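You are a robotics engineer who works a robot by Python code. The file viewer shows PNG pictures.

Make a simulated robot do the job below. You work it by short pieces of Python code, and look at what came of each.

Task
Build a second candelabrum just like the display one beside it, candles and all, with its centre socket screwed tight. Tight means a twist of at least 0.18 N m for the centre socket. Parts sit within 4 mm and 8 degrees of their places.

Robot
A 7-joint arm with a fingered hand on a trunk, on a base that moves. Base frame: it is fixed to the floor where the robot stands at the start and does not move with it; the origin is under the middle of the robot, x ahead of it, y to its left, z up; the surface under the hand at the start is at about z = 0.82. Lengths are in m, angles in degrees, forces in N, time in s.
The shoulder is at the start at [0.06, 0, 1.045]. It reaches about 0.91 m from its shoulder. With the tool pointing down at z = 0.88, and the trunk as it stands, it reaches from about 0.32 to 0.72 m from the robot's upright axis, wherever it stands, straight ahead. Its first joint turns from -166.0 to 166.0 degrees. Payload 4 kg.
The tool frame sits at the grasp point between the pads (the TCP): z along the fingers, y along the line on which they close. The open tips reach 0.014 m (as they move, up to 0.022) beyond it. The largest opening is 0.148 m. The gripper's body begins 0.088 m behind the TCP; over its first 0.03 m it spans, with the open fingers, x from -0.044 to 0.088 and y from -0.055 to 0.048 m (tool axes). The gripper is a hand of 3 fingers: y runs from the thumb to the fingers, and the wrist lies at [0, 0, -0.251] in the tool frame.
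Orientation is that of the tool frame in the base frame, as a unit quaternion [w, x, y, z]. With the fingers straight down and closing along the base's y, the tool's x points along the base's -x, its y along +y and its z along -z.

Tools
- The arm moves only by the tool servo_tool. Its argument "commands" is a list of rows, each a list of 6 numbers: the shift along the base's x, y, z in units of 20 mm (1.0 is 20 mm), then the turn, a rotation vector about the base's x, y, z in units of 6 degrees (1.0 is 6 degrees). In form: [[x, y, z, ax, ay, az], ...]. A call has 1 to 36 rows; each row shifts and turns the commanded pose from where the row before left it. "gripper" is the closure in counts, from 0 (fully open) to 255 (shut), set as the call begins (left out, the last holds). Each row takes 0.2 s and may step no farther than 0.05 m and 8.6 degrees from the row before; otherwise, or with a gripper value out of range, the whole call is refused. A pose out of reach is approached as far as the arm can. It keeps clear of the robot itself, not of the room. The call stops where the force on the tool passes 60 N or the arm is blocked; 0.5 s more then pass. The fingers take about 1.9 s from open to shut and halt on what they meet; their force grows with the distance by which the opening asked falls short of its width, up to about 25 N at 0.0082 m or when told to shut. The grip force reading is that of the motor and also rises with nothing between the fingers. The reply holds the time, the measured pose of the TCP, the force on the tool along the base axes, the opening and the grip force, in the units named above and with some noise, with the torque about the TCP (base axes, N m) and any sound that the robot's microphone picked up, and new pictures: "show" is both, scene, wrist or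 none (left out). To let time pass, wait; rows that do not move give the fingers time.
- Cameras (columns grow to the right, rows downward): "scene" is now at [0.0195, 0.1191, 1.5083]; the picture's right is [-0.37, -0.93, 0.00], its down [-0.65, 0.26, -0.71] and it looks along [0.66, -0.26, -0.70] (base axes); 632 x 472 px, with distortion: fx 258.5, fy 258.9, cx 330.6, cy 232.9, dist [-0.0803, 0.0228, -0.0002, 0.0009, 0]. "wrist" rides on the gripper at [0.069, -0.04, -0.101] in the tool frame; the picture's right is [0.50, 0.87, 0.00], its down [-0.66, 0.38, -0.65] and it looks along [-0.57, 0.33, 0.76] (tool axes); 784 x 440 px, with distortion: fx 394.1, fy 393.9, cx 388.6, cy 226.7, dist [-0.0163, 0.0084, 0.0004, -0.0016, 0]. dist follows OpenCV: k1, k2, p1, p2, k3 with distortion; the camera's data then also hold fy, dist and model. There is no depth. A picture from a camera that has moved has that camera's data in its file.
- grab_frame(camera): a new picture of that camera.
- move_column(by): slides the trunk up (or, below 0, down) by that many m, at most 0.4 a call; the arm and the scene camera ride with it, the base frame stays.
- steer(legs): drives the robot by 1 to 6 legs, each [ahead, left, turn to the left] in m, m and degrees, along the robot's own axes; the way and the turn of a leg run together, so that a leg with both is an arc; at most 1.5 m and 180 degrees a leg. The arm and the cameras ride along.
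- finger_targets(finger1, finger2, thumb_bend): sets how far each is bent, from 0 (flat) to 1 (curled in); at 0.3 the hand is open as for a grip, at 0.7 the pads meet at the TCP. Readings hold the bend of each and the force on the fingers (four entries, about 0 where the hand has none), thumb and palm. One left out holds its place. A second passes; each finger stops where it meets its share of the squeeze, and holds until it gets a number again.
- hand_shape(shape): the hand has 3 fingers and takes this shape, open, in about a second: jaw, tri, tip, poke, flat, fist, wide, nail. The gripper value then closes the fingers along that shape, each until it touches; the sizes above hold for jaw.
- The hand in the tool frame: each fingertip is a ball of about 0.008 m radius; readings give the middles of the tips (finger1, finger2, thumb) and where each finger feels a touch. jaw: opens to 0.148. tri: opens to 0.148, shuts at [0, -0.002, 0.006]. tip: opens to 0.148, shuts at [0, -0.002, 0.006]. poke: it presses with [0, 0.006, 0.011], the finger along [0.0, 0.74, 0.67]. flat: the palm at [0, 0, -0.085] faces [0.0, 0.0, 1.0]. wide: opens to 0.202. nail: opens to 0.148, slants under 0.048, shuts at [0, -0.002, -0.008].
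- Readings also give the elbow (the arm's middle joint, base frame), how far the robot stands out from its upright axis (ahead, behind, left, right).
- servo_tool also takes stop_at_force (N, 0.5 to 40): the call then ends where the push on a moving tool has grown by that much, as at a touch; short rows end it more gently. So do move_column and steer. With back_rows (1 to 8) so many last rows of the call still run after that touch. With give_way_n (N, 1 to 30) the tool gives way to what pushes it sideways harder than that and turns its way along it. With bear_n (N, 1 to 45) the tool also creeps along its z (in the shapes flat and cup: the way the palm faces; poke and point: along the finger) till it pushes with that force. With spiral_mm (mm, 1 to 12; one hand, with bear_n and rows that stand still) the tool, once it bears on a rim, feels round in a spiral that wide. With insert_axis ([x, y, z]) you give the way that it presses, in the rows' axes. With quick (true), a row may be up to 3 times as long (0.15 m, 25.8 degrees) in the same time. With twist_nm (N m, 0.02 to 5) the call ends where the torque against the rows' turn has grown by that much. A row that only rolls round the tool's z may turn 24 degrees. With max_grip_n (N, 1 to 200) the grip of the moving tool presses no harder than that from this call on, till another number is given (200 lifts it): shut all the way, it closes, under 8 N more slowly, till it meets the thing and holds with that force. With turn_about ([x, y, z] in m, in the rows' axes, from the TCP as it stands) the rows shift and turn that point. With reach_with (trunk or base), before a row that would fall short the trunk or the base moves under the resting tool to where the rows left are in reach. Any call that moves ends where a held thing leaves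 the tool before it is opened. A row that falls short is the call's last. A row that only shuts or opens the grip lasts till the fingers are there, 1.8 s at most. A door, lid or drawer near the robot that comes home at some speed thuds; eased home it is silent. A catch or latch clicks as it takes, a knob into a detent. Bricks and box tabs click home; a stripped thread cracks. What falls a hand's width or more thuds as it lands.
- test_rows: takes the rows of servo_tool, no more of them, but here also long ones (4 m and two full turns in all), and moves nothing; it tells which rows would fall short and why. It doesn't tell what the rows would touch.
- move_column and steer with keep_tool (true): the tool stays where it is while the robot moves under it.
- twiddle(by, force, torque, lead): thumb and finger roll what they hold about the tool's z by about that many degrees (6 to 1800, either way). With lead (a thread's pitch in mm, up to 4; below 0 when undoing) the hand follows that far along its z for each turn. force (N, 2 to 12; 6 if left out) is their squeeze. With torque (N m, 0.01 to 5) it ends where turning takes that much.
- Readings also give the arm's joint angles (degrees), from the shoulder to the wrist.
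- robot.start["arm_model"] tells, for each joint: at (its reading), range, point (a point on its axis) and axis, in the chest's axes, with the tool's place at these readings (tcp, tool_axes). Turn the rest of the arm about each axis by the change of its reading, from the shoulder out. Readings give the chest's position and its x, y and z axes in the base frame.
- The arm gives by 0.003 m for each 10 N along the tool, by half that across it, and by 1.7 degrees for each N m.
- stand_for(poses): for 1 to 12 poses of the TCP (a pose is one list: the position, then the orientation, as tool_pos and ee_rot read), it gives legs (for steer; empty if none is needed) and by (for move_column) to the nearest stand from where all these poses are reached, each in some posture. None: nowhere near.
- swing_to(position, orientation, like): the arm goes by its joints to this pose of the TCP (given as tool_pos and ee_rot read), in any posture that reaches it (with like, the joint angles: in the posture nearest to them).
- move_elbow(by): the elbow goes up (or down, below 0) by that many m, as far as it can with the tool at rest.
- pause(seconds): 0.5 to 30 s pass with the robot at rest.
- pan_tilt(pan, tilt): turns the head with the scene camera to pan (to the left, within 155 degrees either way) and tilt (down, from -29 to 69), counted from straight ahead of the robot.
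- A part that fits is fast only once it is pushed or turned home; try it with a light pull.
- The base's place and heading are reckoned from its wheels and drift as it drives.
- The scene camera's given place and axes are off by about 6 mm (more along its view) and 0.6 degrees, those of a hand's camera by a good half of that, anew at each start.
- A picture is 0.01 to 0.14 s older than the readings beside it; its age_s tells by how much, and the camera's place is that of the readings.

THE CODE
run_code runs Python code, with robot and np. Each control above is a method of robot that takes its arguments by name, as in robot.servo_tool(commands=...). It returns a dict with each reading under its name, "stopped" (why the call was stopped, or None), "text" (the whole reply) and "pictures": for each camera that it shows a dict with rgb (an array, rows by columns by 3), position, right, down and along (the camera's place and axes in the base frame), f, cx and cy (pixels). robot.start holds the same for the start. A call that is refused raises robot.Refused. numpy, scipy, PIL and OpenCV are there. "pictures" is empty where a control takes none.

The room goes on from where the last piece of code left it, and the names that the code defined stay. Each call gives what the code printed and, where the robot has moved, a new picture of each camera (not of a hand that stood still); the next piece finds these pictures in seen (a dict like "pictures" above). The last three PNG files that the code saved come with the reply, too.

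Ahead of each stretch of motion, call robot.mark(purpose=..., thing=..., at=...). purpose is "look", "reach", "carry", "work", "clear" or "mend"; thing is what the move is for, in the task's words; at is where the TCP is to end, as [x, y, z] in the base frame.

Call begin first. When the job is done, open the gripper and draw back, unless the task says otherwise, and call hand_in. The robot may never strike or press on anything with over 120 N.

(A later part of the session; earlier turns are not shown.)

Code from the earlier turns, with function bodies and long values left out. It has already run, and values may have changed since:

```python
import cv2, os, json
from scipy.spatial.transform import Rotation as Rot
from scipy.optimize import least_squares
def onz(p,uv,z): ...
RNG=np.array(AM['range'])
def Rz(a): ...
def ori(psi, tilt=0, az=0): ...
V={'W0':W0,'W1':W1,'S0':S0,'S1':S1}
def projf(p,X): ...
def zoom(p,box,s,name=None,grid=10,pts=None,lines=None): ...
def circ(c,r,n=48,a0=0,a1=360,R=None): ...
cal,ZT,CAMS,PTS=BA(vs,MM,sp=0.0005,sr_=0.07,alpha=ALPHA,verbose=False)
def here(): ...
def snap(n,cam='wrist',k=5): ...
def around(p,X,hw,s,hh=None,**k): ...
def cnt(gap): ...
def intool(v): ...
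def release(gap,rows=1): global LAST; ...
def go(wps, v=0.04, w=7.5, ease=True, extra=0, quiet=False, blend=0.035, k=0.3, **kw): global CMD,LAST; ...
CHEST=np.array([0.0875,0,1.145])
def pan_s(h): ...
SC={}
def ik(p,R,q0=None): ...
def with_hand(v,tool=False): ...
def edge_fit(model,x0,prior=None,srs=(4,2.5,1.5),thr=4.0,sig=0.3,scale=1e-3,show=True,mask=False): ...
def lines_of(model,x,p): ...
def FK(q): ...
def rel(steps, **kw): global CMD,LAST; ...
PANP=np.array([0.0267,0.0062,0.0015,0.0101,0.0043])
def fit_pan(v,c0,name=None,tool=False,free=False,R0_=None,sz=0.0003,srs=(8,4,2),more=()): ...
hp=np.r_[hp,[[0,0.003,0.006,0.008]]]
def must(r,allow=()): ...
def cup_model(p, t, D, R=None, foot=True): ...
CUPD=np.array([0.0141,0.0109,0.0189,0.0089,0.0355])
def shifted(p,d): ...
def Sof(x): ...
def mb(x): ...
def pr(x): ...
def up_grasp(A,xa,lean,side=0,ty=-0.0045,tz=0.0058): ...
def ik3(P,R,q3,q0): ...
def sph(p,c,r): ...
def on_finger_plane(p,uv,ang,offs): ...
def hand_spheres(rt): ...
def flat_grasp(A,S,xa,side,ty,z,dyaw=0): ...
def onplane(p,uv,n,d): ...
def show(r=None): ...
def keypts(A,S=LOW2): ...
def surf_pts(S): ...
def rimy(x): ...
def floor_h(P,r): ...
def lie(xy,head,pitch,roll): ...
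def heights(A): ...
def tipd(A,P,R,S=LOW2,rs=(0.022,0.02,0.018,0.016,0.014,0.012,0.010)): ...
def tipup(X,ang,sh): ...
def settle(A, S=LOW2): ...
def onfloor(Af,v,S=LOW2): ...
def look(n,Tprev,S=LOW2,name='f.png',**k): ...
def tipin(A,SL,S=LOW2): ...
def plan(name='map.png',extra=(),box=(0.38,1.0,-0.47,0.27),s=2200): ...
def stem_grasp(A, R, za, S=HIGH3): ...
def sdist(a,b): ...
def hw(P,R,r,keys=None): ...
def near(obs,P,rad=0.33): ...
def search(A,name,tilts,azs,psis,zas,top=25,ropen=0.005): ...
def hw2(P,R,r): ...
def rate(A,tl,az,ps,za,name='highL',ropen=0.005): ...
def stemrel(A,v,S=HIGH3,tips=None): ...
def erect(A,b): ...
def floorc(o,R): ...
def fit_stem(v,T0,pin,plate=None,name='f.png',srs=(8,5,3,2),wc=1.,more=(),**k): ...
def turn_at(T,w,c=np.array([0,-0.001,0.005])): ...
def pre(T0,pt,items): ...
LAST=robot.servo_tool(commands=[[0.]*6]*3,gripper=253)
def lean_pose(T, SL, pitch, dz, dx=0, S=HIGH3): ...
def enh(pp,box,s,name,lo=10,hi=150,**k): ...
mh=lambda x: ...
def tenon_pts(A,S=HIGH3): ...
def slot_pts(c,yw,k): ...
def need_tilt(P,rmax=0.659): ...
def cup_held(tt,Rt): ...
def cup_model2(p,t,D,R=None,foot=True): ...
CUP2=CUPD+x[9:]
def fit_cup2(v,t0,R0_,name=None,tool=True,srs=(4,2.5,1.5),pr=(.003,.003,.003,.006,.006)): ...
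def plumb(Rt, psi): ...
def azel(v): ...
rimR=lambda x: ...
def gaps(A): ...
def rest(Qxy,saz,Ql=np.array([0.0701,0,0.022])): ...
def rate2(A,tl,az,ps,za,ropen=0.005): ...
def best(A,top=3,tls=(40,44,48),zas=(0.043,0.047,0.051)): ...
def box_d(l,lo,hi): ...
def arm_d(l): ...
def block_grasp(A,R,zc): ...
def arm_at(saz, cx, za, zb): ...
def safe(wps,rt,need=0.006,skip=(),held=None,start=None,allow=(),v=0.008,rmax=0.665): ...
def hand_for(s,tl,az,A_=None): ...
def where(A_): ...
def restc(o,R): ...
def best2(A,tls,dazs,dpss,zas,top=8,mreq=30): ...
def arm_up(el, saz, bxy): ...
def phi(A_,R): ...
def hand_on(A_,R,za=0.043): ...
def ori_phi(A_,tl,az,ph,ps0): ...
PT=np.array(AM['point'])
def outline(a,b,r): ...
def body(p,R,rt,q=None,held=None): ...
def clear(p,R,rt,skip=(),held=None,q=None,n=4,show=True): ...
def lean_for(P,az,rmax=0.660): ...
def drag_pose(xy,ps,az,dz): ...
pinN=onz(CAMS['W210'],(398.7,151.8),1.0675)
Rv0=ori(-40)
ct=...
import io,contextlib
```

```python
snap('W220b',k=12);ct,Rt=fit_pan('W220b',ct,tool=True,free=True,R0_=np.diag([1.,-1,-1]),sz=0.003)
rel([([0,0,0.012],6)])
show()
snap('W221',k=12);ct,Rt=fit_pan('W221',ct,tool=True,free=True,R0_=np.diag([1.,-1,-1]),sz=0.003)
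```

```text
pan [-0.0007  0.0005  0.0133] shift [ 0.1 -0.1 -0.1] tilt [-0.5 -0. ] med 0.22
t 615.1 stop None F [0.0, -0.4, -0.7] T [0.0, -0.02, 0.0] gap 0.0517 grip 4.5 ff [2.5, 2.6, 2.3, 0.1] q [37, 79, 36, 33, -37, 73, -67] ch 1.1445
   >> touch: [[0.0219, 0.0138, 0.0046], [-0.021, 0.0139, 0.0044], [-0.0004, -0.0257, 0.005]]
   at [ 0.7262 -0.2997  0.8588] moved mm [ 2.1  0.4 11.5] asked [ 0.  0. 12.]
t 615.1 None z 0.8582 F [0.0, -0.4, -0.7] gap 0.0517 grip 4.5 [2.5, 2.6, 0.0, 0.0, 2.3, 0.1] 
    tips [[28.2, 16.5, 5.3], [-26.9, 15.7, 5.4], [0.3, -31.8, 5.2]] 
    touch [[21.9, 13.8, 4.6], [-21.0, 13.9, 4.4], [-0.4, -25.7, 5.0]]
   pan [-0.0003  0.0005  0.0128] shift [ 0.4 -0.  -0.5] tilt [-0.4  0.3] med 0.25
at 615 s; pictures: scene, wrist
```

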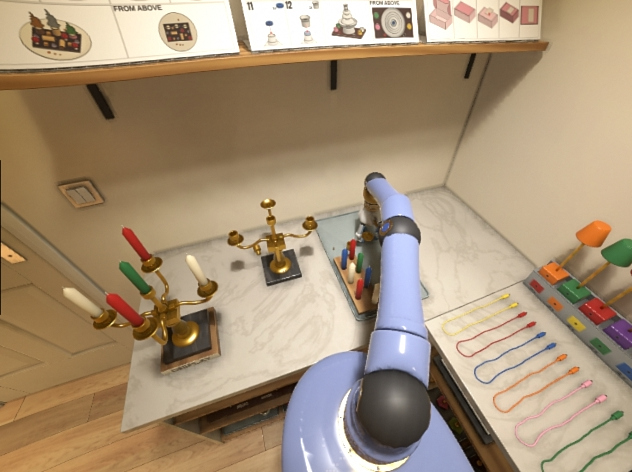

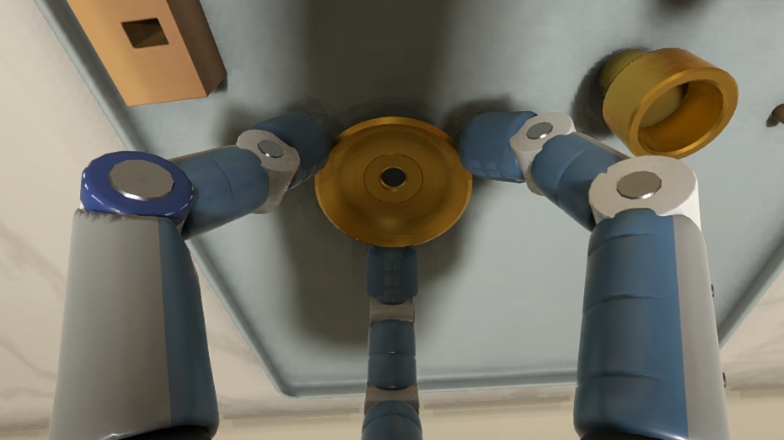

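```python
SC.pop('pan1',None)
Ph=np.array([0.6316,0.0746,1.112])
wps=[(np.array([0.722,-0.29,0.97]),Rv0),(np.array([0.665,-0.14,1.105]),Rv0),(np.array([0.634,0.05,1.12]),Rv0),(Ph,Rv0)]
safe(wps,0.032,need=0.012,held=hp)
must(go(wps,v=0.035,w=5))
show()
snap('W222');ct,Rt=fit_pan('W222',ct,tool=True,free=True,R0_=np.diag([1.,-1,-1]),sz=0.003)
p=CAMS['W222']
around(p,pinN[None],90,5,lines=[projf(p,circ(pinN,0.004)),projf(p,circ(pinN-[0,0,0.017],0.004)),projf(p,circ(pinN-[0,0,0.017],0.012))],name='pin222.png')
```

```text
safe: n 67 reach 0.651 f1/cup4 22.7@0 held/highN 27.9@66 f2tip/floor 28.2@0 f1tip/floor 28.2@0 thtip/floor 28.2@0 held/floor 29.2@0 q6 74 q7 -76..-41
t 619.0 stop None F [-0.2, -0.8, -0.3] T [0.02, -0.03, -0.04] gap 0.0517 grip 4.8 ff [2.6, 2.6, 2.2, 0.0] q [23, 31, 48, 84, -24, 74, -23] ch 1.1441
   >> touch: [[0.0216, 0.0137, 0.0051], [-0.0209, 0.0146, 0.0044], [-0.0004, -0.0249, 0.0049]]
   at [0.6314 0.075  1.1109] err mm [-0.2  0.4 -1.1] deg [-0.14  0.38 -0.07]
t 619.0 None z 1.1114 F [-0.2, -0.8, -0.3] gap 0.0517 grip 4.8 [2.6, 2.6, 0.1, 0.0, 2.2, 0.0] 
    tips [[28.2, 16.5, 5.3], [-26.9, 15.7, 5.4], [0.3, -31.8, 5.2]] 
    touch [[21.6, 13.7, 5.1], [-20.9, 14.6, 4.4], [-0.4, -24.9, 4.9]]
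   pan [0.0001 0.0005 0.0116] shift [ 0.4  0.1 -1.2] tilt [0.6 0.1] med 0.21
at 619 s; pictures: scene, wrist, pin222.png
```

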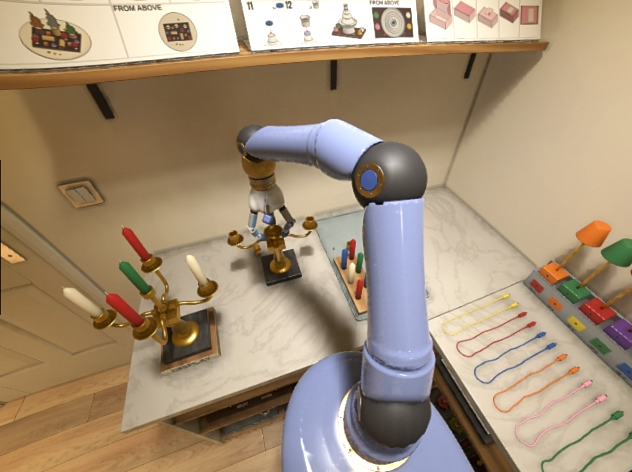

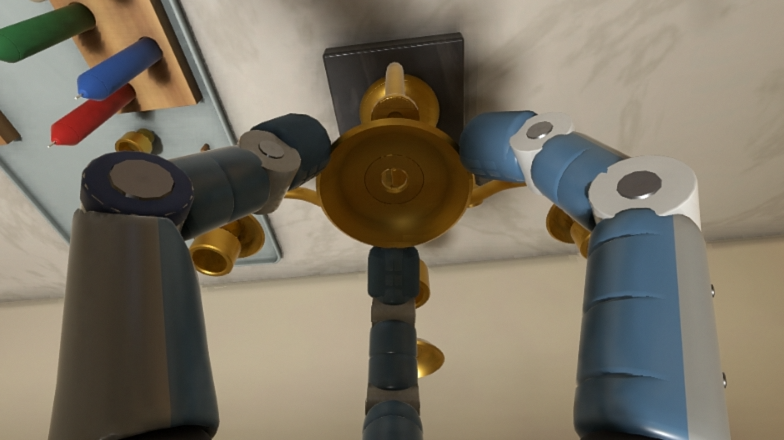

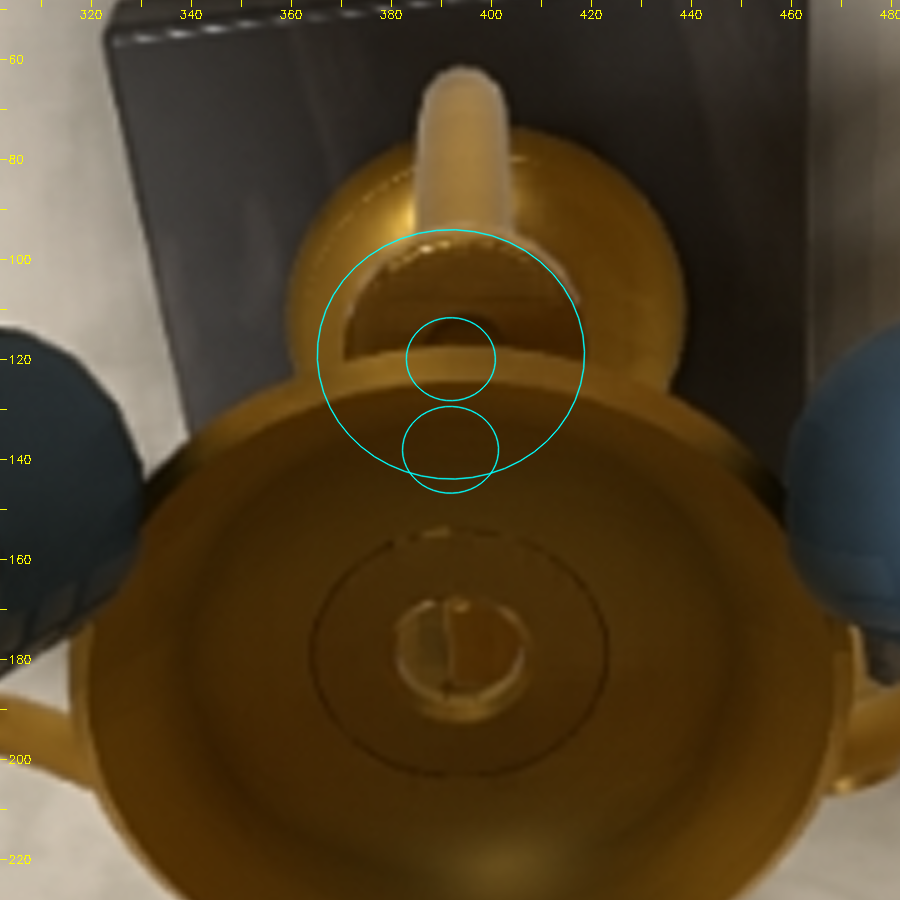

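```python
pinN=np.array([0.6315,0.0757,1.0675])
off=Rv0@ct
P1=pinN+[0,0,0.004]-off
must(go([(P1+[0,0,0.008],Rv0),(P1,Rv0)],v=0.009,w=3,stop_at_force=3))
show()
snap('W223');ct,Rt=fit_pan('W223',ct,tool=True,free=True,R0_=np.diag([1.,-1,-1]),sz=0.003)
p=CAMS['W223'];hole=V['W223']['tcp']+V['W223']['R']@ct;print('hole',hole,'-pin',((hole-pinN)*1e3).round(1))
around(p,pinN[None],60,7,lines=[projf(p,circ(pinN,0.0035)),projf(p,circ(pinN-[0,0,0.017],0.0035)),projf(p,circ(pinN-[0,0,0.017],0.0108))],name='pin223.png')
```

```text
t 620.6 stop None F [-0.3, 0.0, -1.1] T [0.03, 0.01, 0.01] gap 0.0517 grip 4.0 ff [2.8, 2.7, 2.1, 0.1] q [23, 33, 47, 88, -25, 70, -22] ch 1.1441
   >> touch: [[0.0216, 0.0139, 0.0044], [-0.0219, 0.0139, 0.0041], [-0.0002, -0.0248, 0.0047]]
   at [0.6302 0.0756 1.0829] err mm [-1.1  0.4 -0.2] deg [-0.04  0.3   0.08]
t 620.6 None z 1.0829 F [-0.3, 0.0, -1.1] gap 0.0517 grip 4.0 [2.8, 2.7, 0.0, 0.0, 2.1, 0.1] 
    tips [[27.8, 16.9, 4.5], [-27.7, 15.7, 5.1], [0.3, -31.8, 5.2]] 
    touch [[21.6, 13.9, 4.4], [-21.9, 13.9, 4.1], [-0.2, -24.8, 4.7]]
   pan [-0.001   0.0007  0.0129] shift [-1.1  0.2  1.3] tilt [0.7 1.6] med 0.26
hole [0.6313 0.0755 1.07  ] -pin [-0.2 -0.2  2.5]
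at 621 s; pictures: scene, wrist, pin223.png
```

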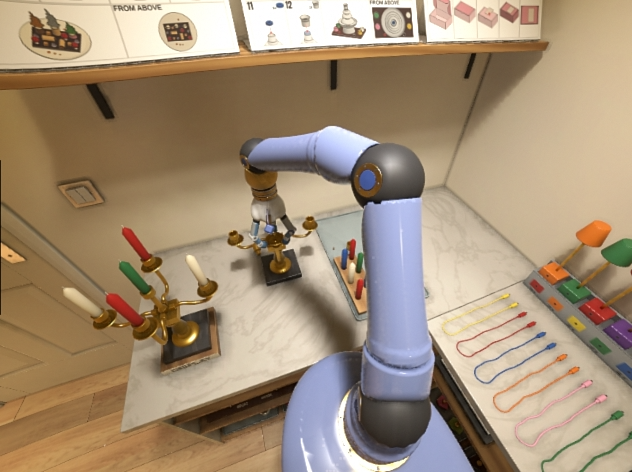

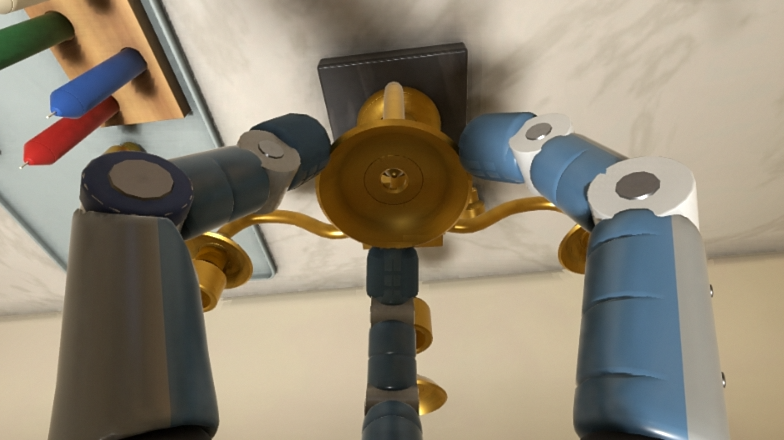

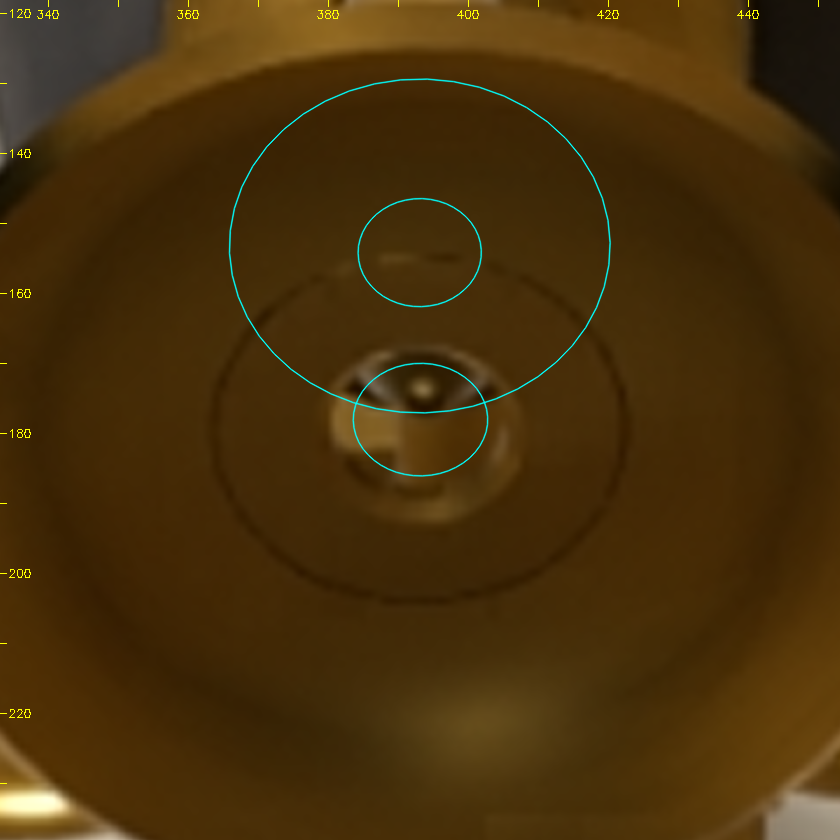

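```python
P2=np.array([0.6309,0.0754,1.0505+0.003+0.0122])
r=go([(P2,Rv0)],v=0.005,w=3,ease=False,stop_at_force=2)
show()
snap('W224');ct2,Rt2=fit_pan('W224',ct,tool=True,free=True,R0_=np.diag([1.,-1,-1]),sz=0.003)
p=CAMS['W224'];hole=V['W224']['tcp']+V['W224']['R']@ct2;print('hole',hole,'-pin',((hole-pinN)*1e3).round(1))
around(p,pinN[None],90,5,lines=[projf(p,circ(pinN,0.0035))],name='pin224.png')
```

```text
t 621.9 stop None F [-0.4, -0.2, 0.2] T [0.02, 0.03, 0.01] gap 0.0445 grip 4.3 ff [0.1, 0.0, 0.7, 0.0] q [24, 34, 47, 90, -27, 67, -20] ch 1.1448
   >> touch: [-, -, [0.0013, -0.0212, 0.0051]]
   at [0.6308 0.0751 1.0663] err mm [-0.1 -0.3  0.6] deg [-0.07 -0.18  0.07]
t 621.9 None z 1.0669 F [-0.4, -0.2, 0.2] gap 0.0445 grip 4.3 [0.1, 0.0, 0.0, 0.0, 0.7, 0.0] 
    tips [[23.3, 13.4, 3.9], [-21.7, 13.0, 3.7], [1.2, -28.3, 5.0]] 
    touch [None, None, [1.3, -21.2, 5.1]]
   pan [-0.0025  0.0069  0.0072] shift [-1.5  6.2 -5.7] tilt [-16.6  24. ] med 0.27
hole [0.6372 0.0787 1.0592] -pin [ 5.7  3.  -8.3]
at 622 s; pictures: scene, wrist, pin224.png
```

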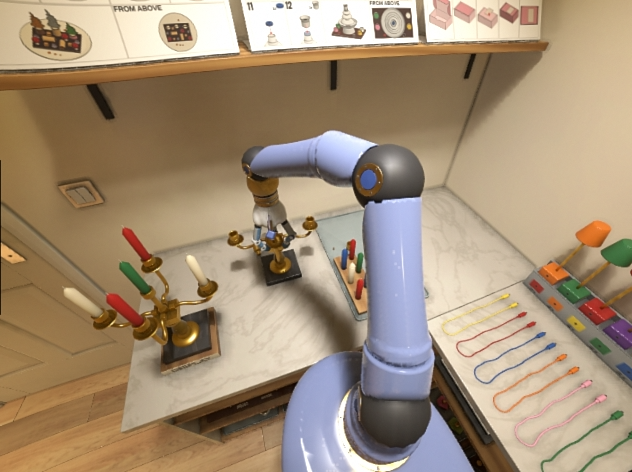

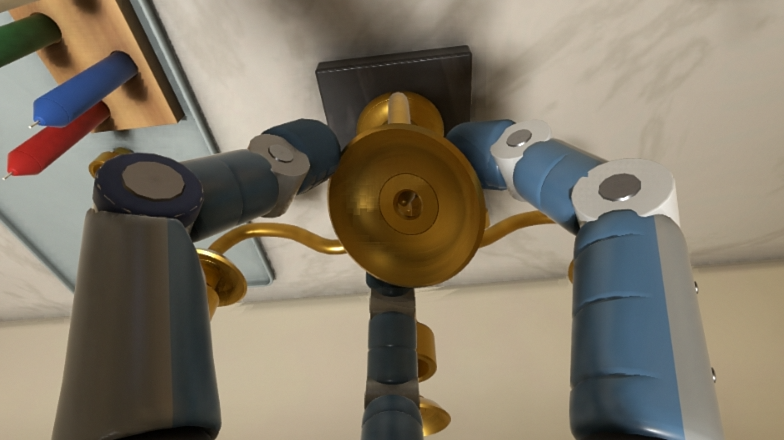

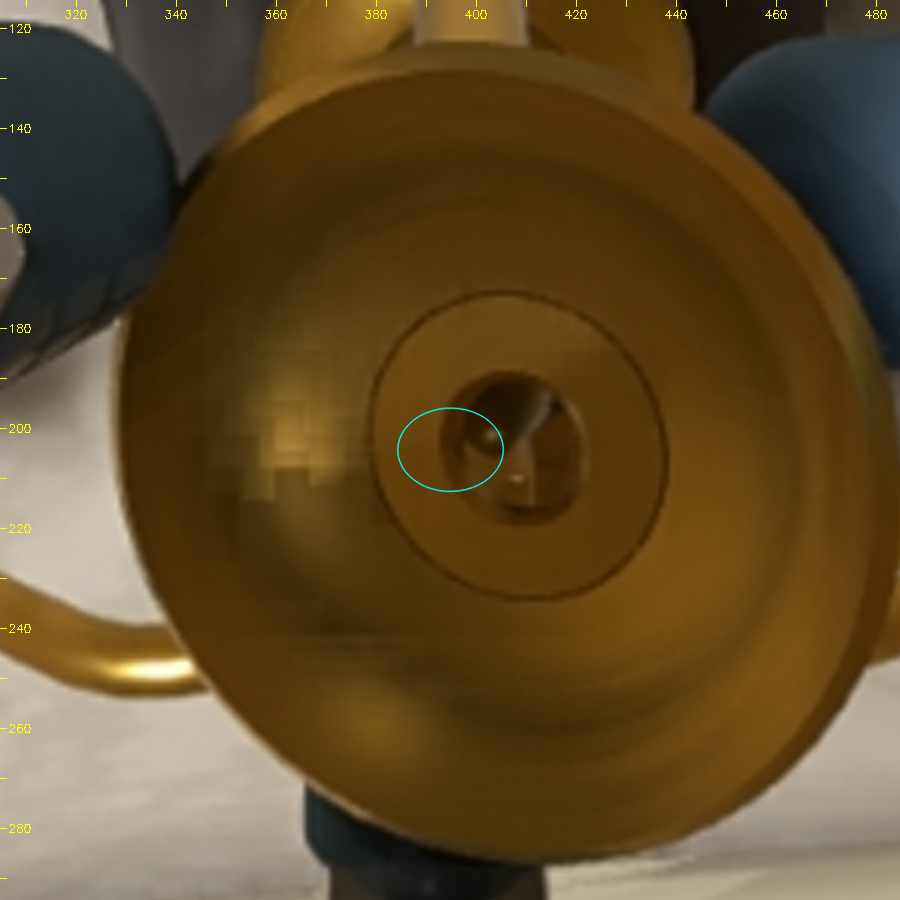

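```python
snap('W225',k=12)
D0=np.diag([1.,-1,-1])
best=None
p=with_hand('W225',True)
cc,RR=ct2,Rt2
for it in range(3):
    cc,RR=fit_pan('W225',cc,tool=True,free=True,R0_=RR,sz=0.01,name='pan225.png',srs=(5,3,2))
print(cc,RR[:,2],np.degrees(np.arccos(-RR[2,2])))
Tc,Rc=V['W225']['tcp'],V['W225']['R']
print('world hole',Tc+Rc@cc,'axis',Rc@RR[:,2],azel(Rc@RR[:,2]))
p=CAMS['W225']
enh(p,(360,160,450,250),10,'hole225.png',lo=0,hi=130)
vs=snap('S225','scene',12)
around(vs,pinN[None],30,14,name='s225.png')
```

```text
   pan [ 0.0037  0.0043 -0.0023] shift [ 6.2 -2.6 -9.5] tilt [-4.8  6.8] med 0.54
   pan [ 0.0024  0.0054 -0.0005] shift [-1.3  1.1  1.8] tilt [-0.2  0.1] med 0.59
   pan [ 0.0071  0.0008 -0.0092] shift [ 4.7 -4.6 -8.7] tilt [0.4 0.3] med 0.14
[ 0.0071  0.0008 -0.0092] [ 0.5071 -0.3436 -0.7904] 37.77490481950923
world hole [0.6258 0.0803 1.0755] axis [-0.612   0.063   0.7884] (174, 52)
at 622 s; pictures: pan225.png, hole225.png, s225.png
```

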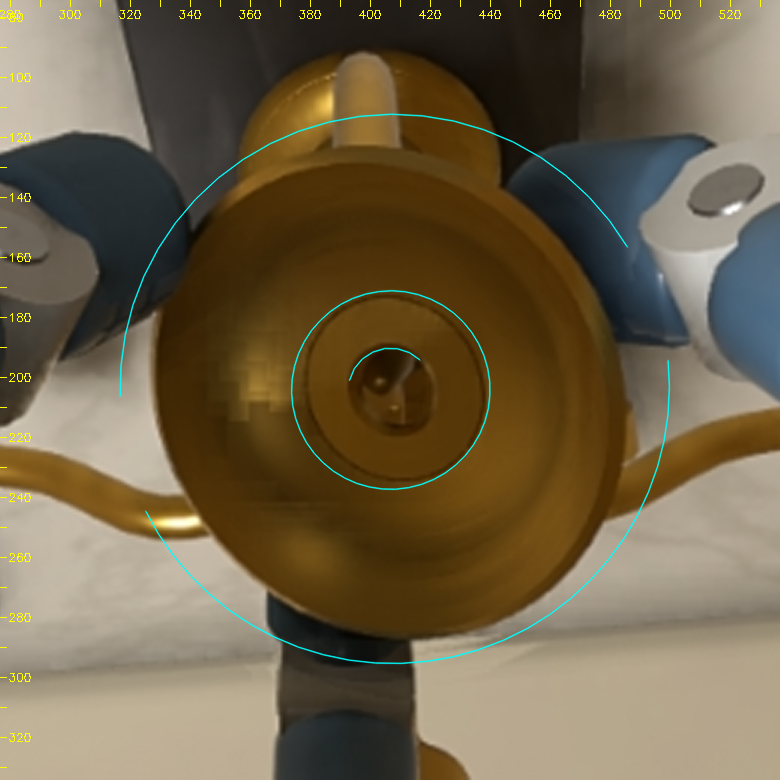

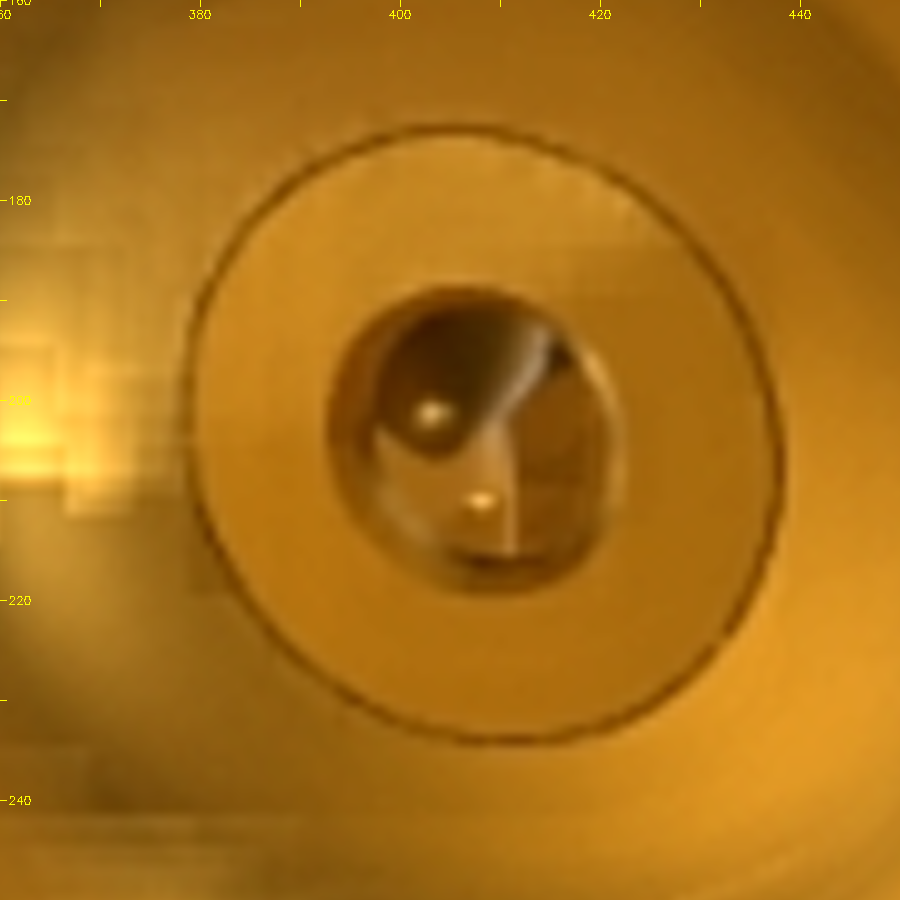

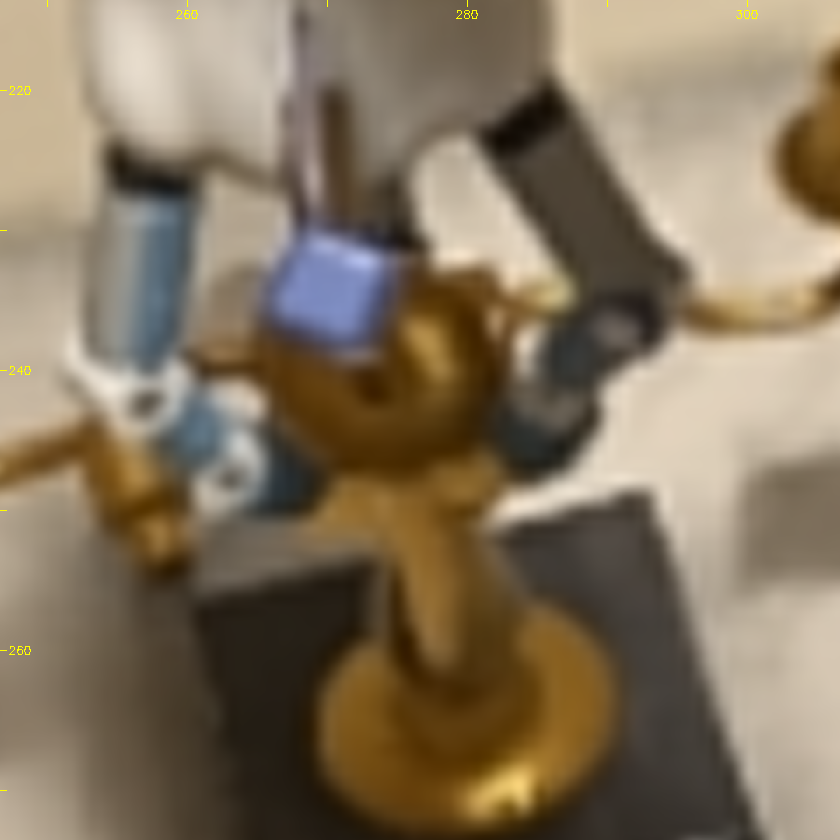

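```python
from scipy.ndimage import map_coordinates
def ringpts(v,c,r0,r1,mode='dark',angs=np.arange(0,360,10)):
    g=V[v]['rgb'].astype(float)[...,0];g=cv2.GaussianBlur(g,(0,0),0.6);out=[]
    for a in np.radians(angs):
        rr=np.arange(r0,r1,0.1);d=np.array([np.cos(a),np.sin(a)]);P=np.array(c)+rr[:,None]*d
        s=map_coordinates(g,[P[:,1],P[:,0]],order=3)
        if mode=='dark':
            k=15;sc=np.full(len(s),-9.);sc[k:-k]=(s[:-2*k]+s[2*k:])/2-s[k:-k];i=sc.argmax();q=sc[i]
        else:
            gr=np.abs(np.gradient(s));i=gr.argmax();q=gr[i]*10
        out.append(np.r_[P[i],q])
    return np.array(out)
def circ_res(p,c,R,r,h,pts):
    L=projf(p,c+circ([0,0,h],r,360)@R.T);d=np.linalg.norm(pts[:,None,:2]-L[None],axis=2);i=d.argmin(1)
    t=np.gradient(L,axis=0);t/=np.linalg.norm(t,axis=1)[:,None];n=np.c_[t[:,1],-t[:,0]]
    return ((pts[:,:2]-L[i])*n[i]).sum(1)
p1=intool('W222');e1=ringpts('W222',(393.5,179),21,34);e1=e1[e1[:,2]>2.5]
with contextlib.redirect_stdout(io.StringIO()): c0_,R0x=fit_pan('W222',np.array([0,0.0005,0.012]),tool=True,free=True,R0_=D0,sz=0.003)
s=least_squares(lambda x:circ_res(p1,c0_+[x[2],x[3],0],R0x,x[0],x[1]*0,e1),[0.0103,0,0,0],x_scale=1e-3,loss='soft_l1',f_scale=0.3);print('ring',s.x,len(e1),c0_)
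rd=s.x[0]
p=intool('W225');e=ringpts('W225',(408.5,203.5),25,36);e=e[e[:,2]>3]
eo=ringpts('W225',(407.5,206),72,90,'edge',np.r_[np.arange(20,100,8),np.arange(128,196,8)])
sols=[]
for tl,az in [(30,-30),(30,-90),(30,30),(50,-30),(20,-60),(45,-60),(45,0)]:
    ax=np.array([np.cos(np.radians(az)),np.sin(np.radians(az)),0]);Ri=Rot.from_rotvec(np.cross([0,0,-1],ax)*np.radians(tl)).as_matrix()@D0
    Rf=lambda x:Rot.from_rotvec(Ri@np.r_[x[3:]*20,0]).as_matrix()@Ri
    f=lambda x:np.r_[circ_res(p,x[:3],Rf(x),rd,0,e),circ_res(p,x[:3],Rf(x),0.0267,0.0055,eo)*0.6]
    s=least_squares(f,np.r_[0,0.006,0.003,0,0],x_scale=1e-3,loss='soft_l1',f_scale=0.3)
    sols.append((s.cost,s.x[:3],Rf(s.x)));w=Tc+Rc@s.x[:3]
    print('%.2f'%s.cost,(s.x[:3]*1e3).round(1),Rf(s.x)[:,2].round(3),'world',w.round(4),azel(Rc@Rf(s.x)[:,2]))
sols.sort(key=lambda t:t[0]);_,cc,RR=sols[0]
zoom(p,(300,100,510,310),4.5,'pan225.png',pts=np.r_[e[:,:2],eo[:,:2]],lines=[projf(p,cc+circ([0,0,h],r)@RR.T) for r,h in ((rd,0),(0.0043,0),(0.0267,0.0062),(0.0267,0.0047))])
```

```text
ring [ 0.0104 -0.0071  0.0004 -0.0003] 33 [0.0001 0.0005 0.0116]
2.56 [ 2.7  4.  -2.3] [ 0.098 -0.518 -0.85 ] world [0.6313 0.0798 1.0687] (-141, 58)
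2.56 [ 2.7  4.  -2.3] [ 0.098 -0.518 -0.85 ] world [0.6313 0.0798 1.0687] (-141, 58)
6.63 [ 2.7  4.5 -1.7] [ 0.768 -0.125 -0.628] world [0.6315 0.0802 1.068 ] (149, 39)
6.63 [ 2.7  4.4 -1.7] [ 0.768 -0.125 -0.628] world [0.6315 0.0802 1.068 ] (149, 39)
2.56 [ 2.7  4.  -2.3] [ 0.098 -0.518 -0.85 ] world [0.6313 0.0798 1.0687] (-141, 58)
2.56 [ 2.7  4.  -2.3] [ 0.098 -0.518 -0.85 ] world [0.6313 0.0798 1.0687] (-141, 58)
6.63 [ 2.7  4.5 -1.7] [ 0.768 -0.125 -0.628] world [0.6315 0.0802 1.068 ] (149, 39)
at 622 s; pictures: pan225.png
```

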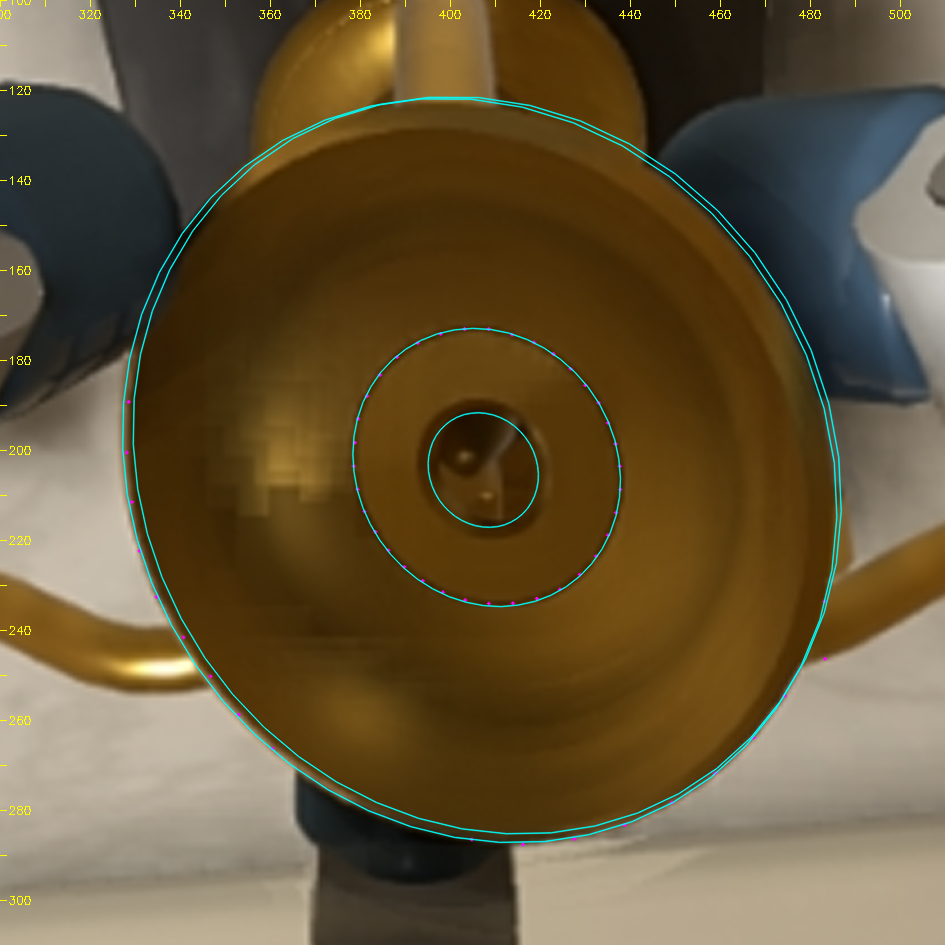

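```python
p=CAMS['W225'];print('pin tip now',onz(p,(403,201.3),1.066),'before',onz(CAMS['W223'],(393.5,173.5),1.066))
clear(*here(),0.043,skip=(),q=np.array(LAST['joint angles'],float))
robot.mark(purpose='clear',thing='drip pan',at=[0.631,0.075,1.10])
release(0.068,3)
show()
snap('W226',k=8)
p=CAMS['W226']
around(p,pinN[None],130,3.5,name='pan226.png')
```

```text
pin tip now [0.6318 0.0785 1.066 ] before [0.6305 0.076  1.066 ]
   reach 0.518 q [ 24  34  48  90 -27  68 -21] f2/socket 12.1 f2tip/highN 23.2 thtip/highN 25.3 f1tip/highN 25.8
released: gap 0.0669 F [-1.0, 0.0, -0.4]
t 623.2 None z 1.0671 F [-1.0, 0.0, -0.4] gap 0.0669 grip 0.1 [0.0, 0.0, 0.1, 0.1, 0.1, 0.0] 
    tips [[36.3, 21.7, 6.0], [-36.6, 21.3, 6.0], [0.8, -42.3, 5.9]] 
    touch []
at 623 s; pictures: scene, wrist, pan226.png
```

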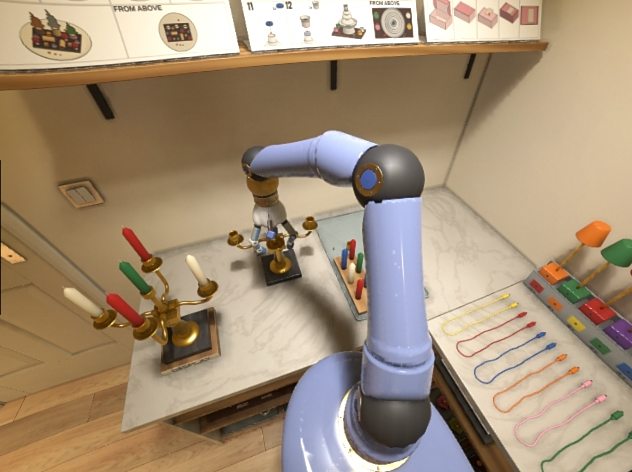

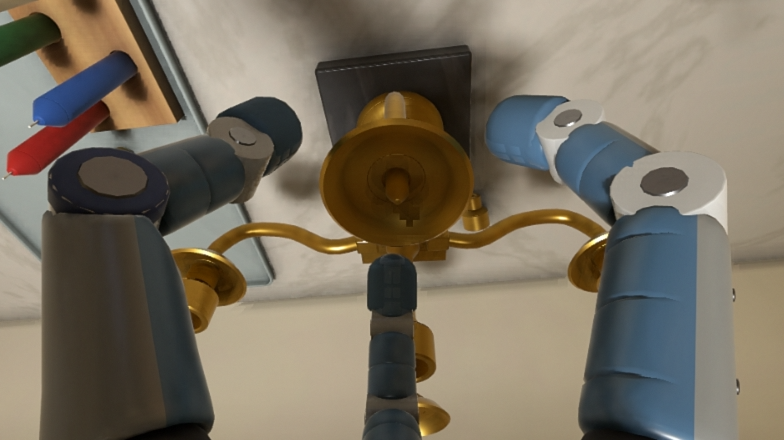

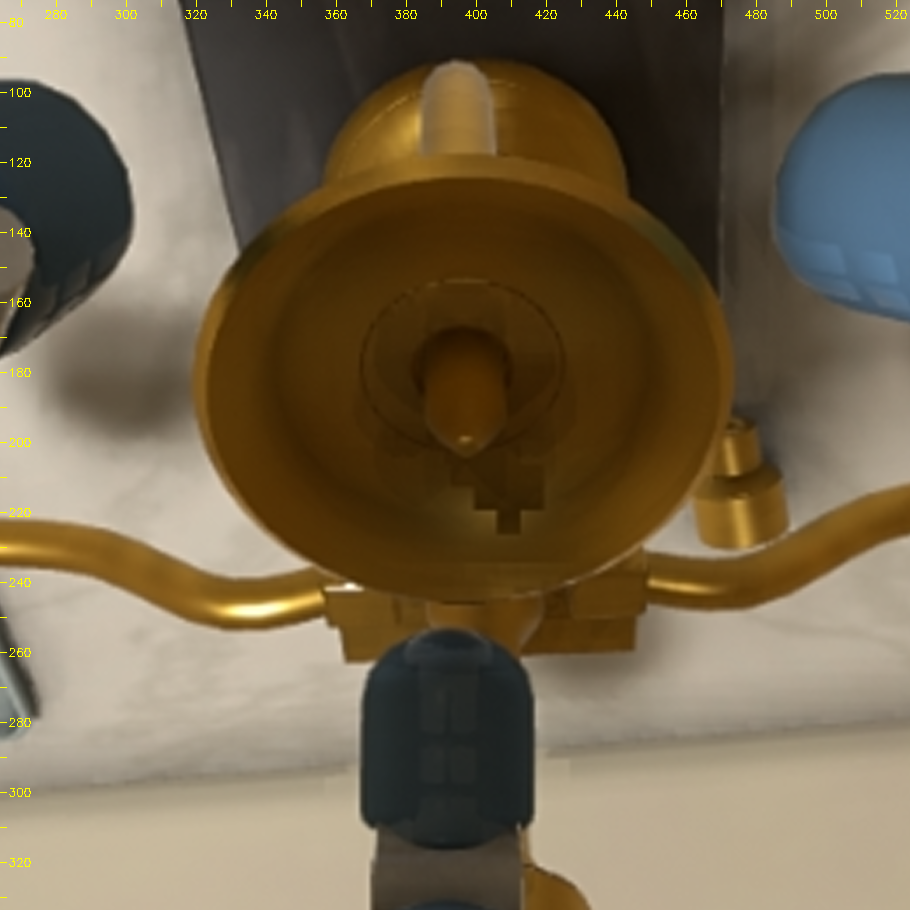

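```python
print(CUP2,CUPD)
cN,RN=fit_pan('W226',np.array([0.6315,0.076,1.0525]),free=True,sz=0.003)
p=CAMS['W226']
print('pin tip',onz(p,(397,199),1.066))
for nm,uv,z in (('foot end',(475.3,196),0.835),('mouth',(476,221),0.835)): print(nm,onz(p,uv,z))
enh(p,(450,180,505,240),14,'cupX226.png',lo=0,hi=200)
print(RNG); print(PT); print(CHEST)
```

```text
[0.0146 0.0108 0.0167 0.009  0.0348] [0.0141 0.0109 0.0189 0.0089 0.0355]
   pan [0.6319 0.0765 1.0532] shift [0.4 0.5 0.7] tilt [-0.8  1.2] med 0.12
pin tip [0.6308 0.0769 1.066 ]
foot end [0.8141 0.1347 0.835 ]
mouth [0.8493 0.1345 0.835 ]
[[-164.  164.]
 [ -84.  118.]
 [-147.  147.]
 [   2.  147.]
 [-164.  164.]
 [-115.  115.]
 [-172.  172.]]
[[ 0.06    0.     -0.1617]
 [ 0.06    0.      0.0002]
 [ 0.0345  0.0054  0.0977]
 [-0.0026 -0.0099  0.3328]
 [ 0.0642 -0.0934  0.3575]
 [ 0.21   -0.2563  0.3338]
 [ 0.21   -0.2563  0.2638]]
[0.0875 0.     1.145 ]
at 623 s; pictures: cupX226.png
```

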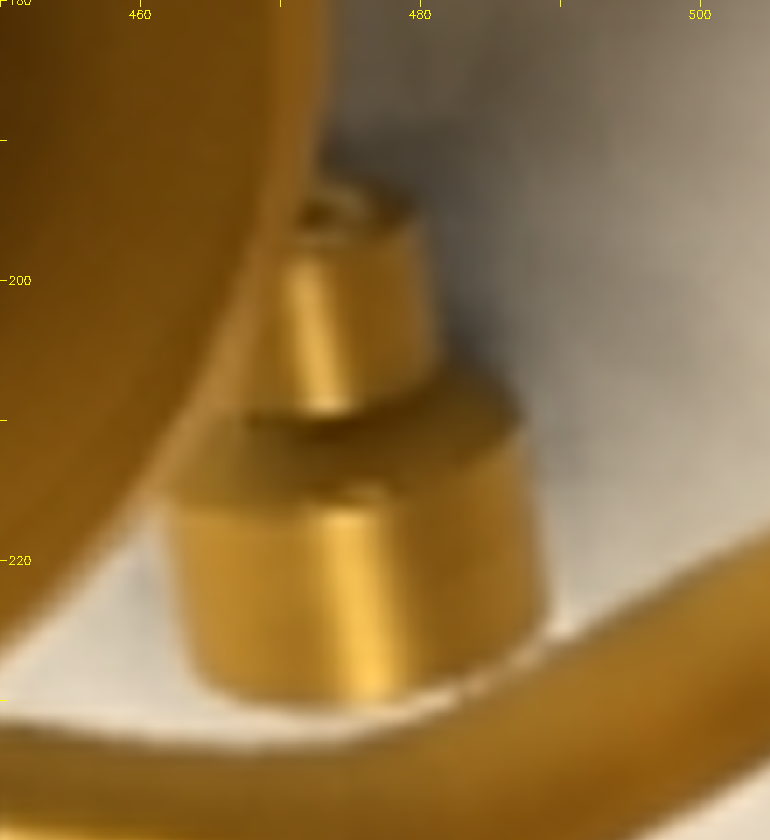

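```python
SC['panN']=pan_s(cN);pinN=np.array([0.6313,0.0765,1.0675])
def axR(az,el):
    a=np.array([np.cos(np.radians(el))*np.cos(np.radians(az)),np.cos(np.radians(el))*np.sin(np.radians(az)),np.sin(np.radians(el))])
    y=np.cross([0,0,1],a);y/=np.linalg.norm(y);return np.c_[np.cross(y,a),y,a]
def cup_lines(p,t,R,D=None):
    # silhouette and visible rims of a cup in any pose
    ro,ri,hb,rf,ht=D or CUP2;e=R.T@(p['position']-t);a=np.degrees(np.arctan2(e[1],e[0]));W=lambda l:t+np.array(l)@R.T;out=[];dd=np.hypot(e[0],e[1])
    for r,z0,z1,n in ((ro,-0.002,-hb+0.002,6),(rf,-ht+0.0015,-ht+0.009,5)):
        for sg in (-1,1):
            b=np.radians(a)+sg*np.arccos(min(0.99,r/dd));u=np.array([np.cos(b),np.sin(b),0]);out.append((p,W(np.linspace(z0,z1,n)[:,None]*[0,0,1]+r*u)))
    out.append((p,W(circ([0,0,0],ro,14,a-65,a+65))) if e[2]<0 else (p,W(circ([0,0,0],ro,14,a+115,a+245))))
    if e[2]>0: out.append((p,W(circ([0,0,0],ri,24,0,345))))
    out.append((p,W(circ([0,0,-hb],ro,12,a-55,a+55))))
    out.append((p,W(circ([0,0,-ht],rf,10,a-55,a+55))))
    if e[2]<-ht: out.append((p,W(circ([0,0,-ht],rf,8,a+130,a+230))))
    return out
p=with_hand('W226')
tX=np.array([0.8465,0.134,0.8205+0.0189])
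m=lambda x:cup_lines(p,tX+x[:3],axR(0+x[3]*1000,17.2+x[4]*1000))
x=edge_fit(m,np.zeros(5),prior=lambda x:x/np.array([.01,.01,.0003,.02,.002]),srs=(4,2.5,1.5),thr=4,sig=0.4)
tX=tX+x[:3];azX,elX=x[3]*1000,17.2+x[4]*1000;print(tX,azX,elX)
around(p,tX[None]-[0.015,0,0],30,14,lines=lines_of(m,x,p),name='cupX226.png')
```

```text
fit n 62 med px 0.19 x [ 0.0044  0.0001 -0.0001  0.0053 -0.    ] sd*1e3 [0.41 0.2  0.29 0.52 0.85]
[0.8509 0.1341 0.8393] 5.332827032974481 17.168797637498077
at 623 s; pictures: cupX226.png
```

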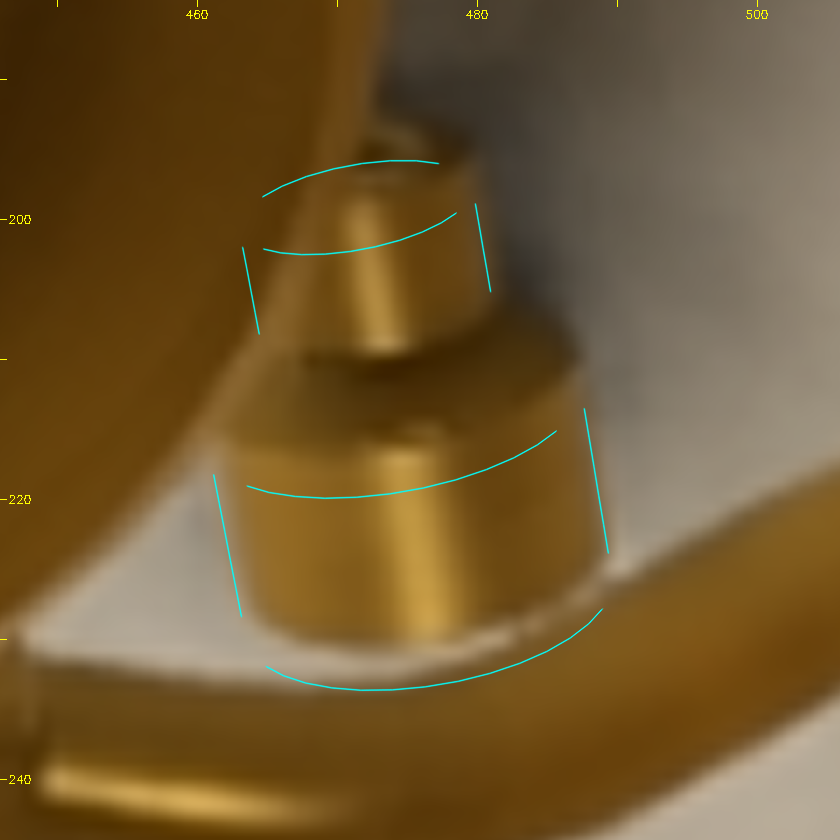

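```python
tX=np.array([0.8466,0.1337,0.8394]);RX=axR(5,17.2);aX=RX[:,2]
SC['cupX']=np.r_[[np.r_[tX-aX*s,0.0146] for s in (0.006,0.012)],[np.r_[tX-aX*s,0.009] for s in (0.02,0.0275)]]
PINCH=np.array([0.0133*np.cos(np.radians(210)),0.0133*np.sin(np.radians(210)),0.0055])
Pc=tX-0.008*aX
qn=np.array(LAST['joint angles'],float)
for taz in (5,-5,-12):
    for tl in (9,11,13,15):
        R=ori(-145,tl,taz);P=Pc-R@PINCH;q,e=ik(P,R,[20,70,20,30,-20,70,80])
        print(taz,tl,P.round(4),'ch el %.1f'%np.degrees(np.arcsin((R@[-.5,.866,0])[2])),'e %.1f'%e,end='');clear(P,R,0.033,skip=('cupX',),q=q)
# placing
Rp=ori(-145,11,5);a_t=Rp.T@aX;print('axis in tool',a_t)
def stand(Rp,aw,yaw):
    ax=np.cross(aw,[0,0,1]);s=np.linalg.norm(ax);return Rz(yaw)@Rot.from_rotvec(ax/s*np.arctan2(s,aw[2])).as_matrix()@Rp
for yaw in (-30,0,20,40,60):
    R=stand(Rp,aX,yaw);P=np.array([0.6313,0.0765,1.053+0.0268])-R@PINCH
    for q0 in ([20,30,20,100,-20,-60,80],[20,30,20,100,160,60,-100]):
        q,e=ik(P,R,q0);print(yaw,azel(R[:,2]),P.round(3),'e %.1f'%e,end='');clear(P,R,[0.021,0.0265,0.0265],q=q)
```

```text
5 9 [0.8512 0.1341 0.8445] ch el -0.0 e 12.0   reach 0.679 q [ -9  89  18  13 -20  69  69] f2tip/floor 6.5 thtip/floor 6.5 fore/socket 7.8 f2/floor 10.3
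5 11 [0.8509 0.1341 0.845 ] ch el -0.0 e 5.2   reach 0.671 q [-10  89  13  13 -15  68  68] f2tip/floor 6.4 thtip/floor 6.4 fore/socket 8.5 f2/floor 10.1
5 13 [0.8507 0.1341 0.8454] ch el -0.0 e 0.0   reach 0.662 q [-11  84   3  21  -4  61  67] f2tip/floor 6.3 thtip/floor 6.3 f2/floor 9.9 th/floor 11.2
5 15 [0.8504 0.134  0.8458] ch el -0.0 e 0.0   reach 0.653 q [-11  79   3  33  -5  53  68] f2tip/floor 6.2 thtip/floor 6.2 f2/floor 9.6 th/floor 11.0
-5 9 [0.8512 0.1343 0.8445] ch el 1.6 e 13.1   reach 0.681 q [ -9  89  24  13 -28  69  70] thtip/floor 5.8 f2tip/floor 7.3 th/floor 10.8 fore/socket 11.2
-5 11 [0.851  0.1343 0.8449] ch el 1.9 e 6.6   reach 0.672 q [-10  89  15  13 -19  68  70] thtip/floor 5.5 f2tip/floor 7.4 th/floor 10.4 f2/floor 11.2
-5 13 [0.8507 0.1343 0.8453] ch el 2.2 e 0.1   reach 0.664 q [-12  89   2  13  -6  66  69] thtip/floor 5.2 f2tip/floor 7.5 th/floor 10.1 f2/floor 11.2
-5 15 [0.8504 0.1344 0.8457] ch el 2.6 e 0.0   reach 0.656 q [-12  80   3  31  -8  55  71] thtip/floor 5.0 f2tip/floor 7.5 th/floor 9.7 f2/floor 11.1
-12 9 [0.8512 0.1344 0.8445] ch el 2.6 e 14.4   reach 0.682 q [ -9  89  26  13 -31  70  71] thtip/floor 5.3 f2tip/floor 7.9 th/floor 10.3 f2/floor 11.8
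-12 11 [0.851  0.1345 0.8449] ch el 3.2 e 8.2   reach 0.674 q [-11  89  16  13 -22  68  71] thtip/floor 4.9 f2tip/floor 8.1 th/floor 9.8 f2/floor 12.0
-12 13 [0.8507 0.1345 0.8453] ch el 3.8 e 2.1   reach 0.667 q [-12  89   9  13 -15  67  70] thtip/floor 4.5 f2tip/floor 8.2 th/floor 9.3 f2/floor 12.1
-12 15 [0.8504 0.1346 0.8456] ch el 4.3 e 0.0   reach 0.659 q [-12  82   2  27 -10  58  72] thtip/floor 4.1 f2tip/floor 8.4 th/floor 8.7 f2/floor 12.2
axis in tool [ 0.861   0.4971 -0.108 ]
-30 (-25, -6) [0.628 0.078 1.094] e 0.0   reach 0.314 q [-32  29   4 136  63 -78  46] f2/panN 8.2 th/panN 9.0 thtip/panN 11.2 f2tip/panN 11.2
-30 (-25, -6) [0.628 0.078 1.094] e 0.0   reach 0.314 q [-102   91  -85  136  164   10  -11] f2/panN 8.2 th/panN 9.0 thtip/panN 11.2 f2tip/panN 11.2
0 (5, -6) [0.627 0.076 1.094] e 18.6   reach 0.239 q [-85 111 -91 147  -4 -68 172] f2/panN 8.0 th/panN 9.0 f2tip/panN 11.2 thtip/panN 11.2
0 (5, -6) [0.627 0.076 1.094] e 28.5   reach 0.239 q [ -85  118 -100  147  164   69    5] f2/panN 8.0 th/panN 9.0 f2tip/panN 11.2 thtip/panN 11.2
20 (25, -6) [0.628 0.075 1.094] e 0.5   reach 0.257 q [ -1  25  -8 147 -32 -79  67] f2/panN 8.0 th/panN 9.0 f2tip/panN 11.2 thtip/panN 11.2
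20 (25, -6) [0.628 0.075 1.094] e 0.6   reach 0.257 q [  -3   25  -10  147  148   79 -112] f2/panN 8.0 th/panN 9.0 f2tip/panN 11.2 thtip/panN 11.2
40 (45, -6) [0.628 0.074 1.094] e 0.0   reach 0.322 q [ 20  29   1 135 -66 -76  75] f2/panN 7.9 th/panN 9.1 f2tip/panN 11.2 thtip/panN 11.2
40 (45, -6) [0.628 0.074 1.094] e 0.0   reach 0.322 q [  20   29    1  135  114   76 -105] f2/panN 7.9 th/panN 9.1 f2tip/panN 11.2 thtip/panN 11.2
60 (65, -6) [0.63  0.073 1.094] e 0.0   reach 0.407 q [ 23  37   1 117 -90 -83  87] f2/panN 7.9 th/panN 9.1 thtip/panN 11.2 f2tip/panN 11.2
60 (65, -6) [0.63  0.073 1.094] e 0.0   reach 0.407 q [ 23  37   1 117  90  83 -93] f2/panN 7.9 th/panN 9.1 thtip/panN 11.2 f2tip/panN 11.2
at 623 s; pictures: none, as the robot has not moved
```

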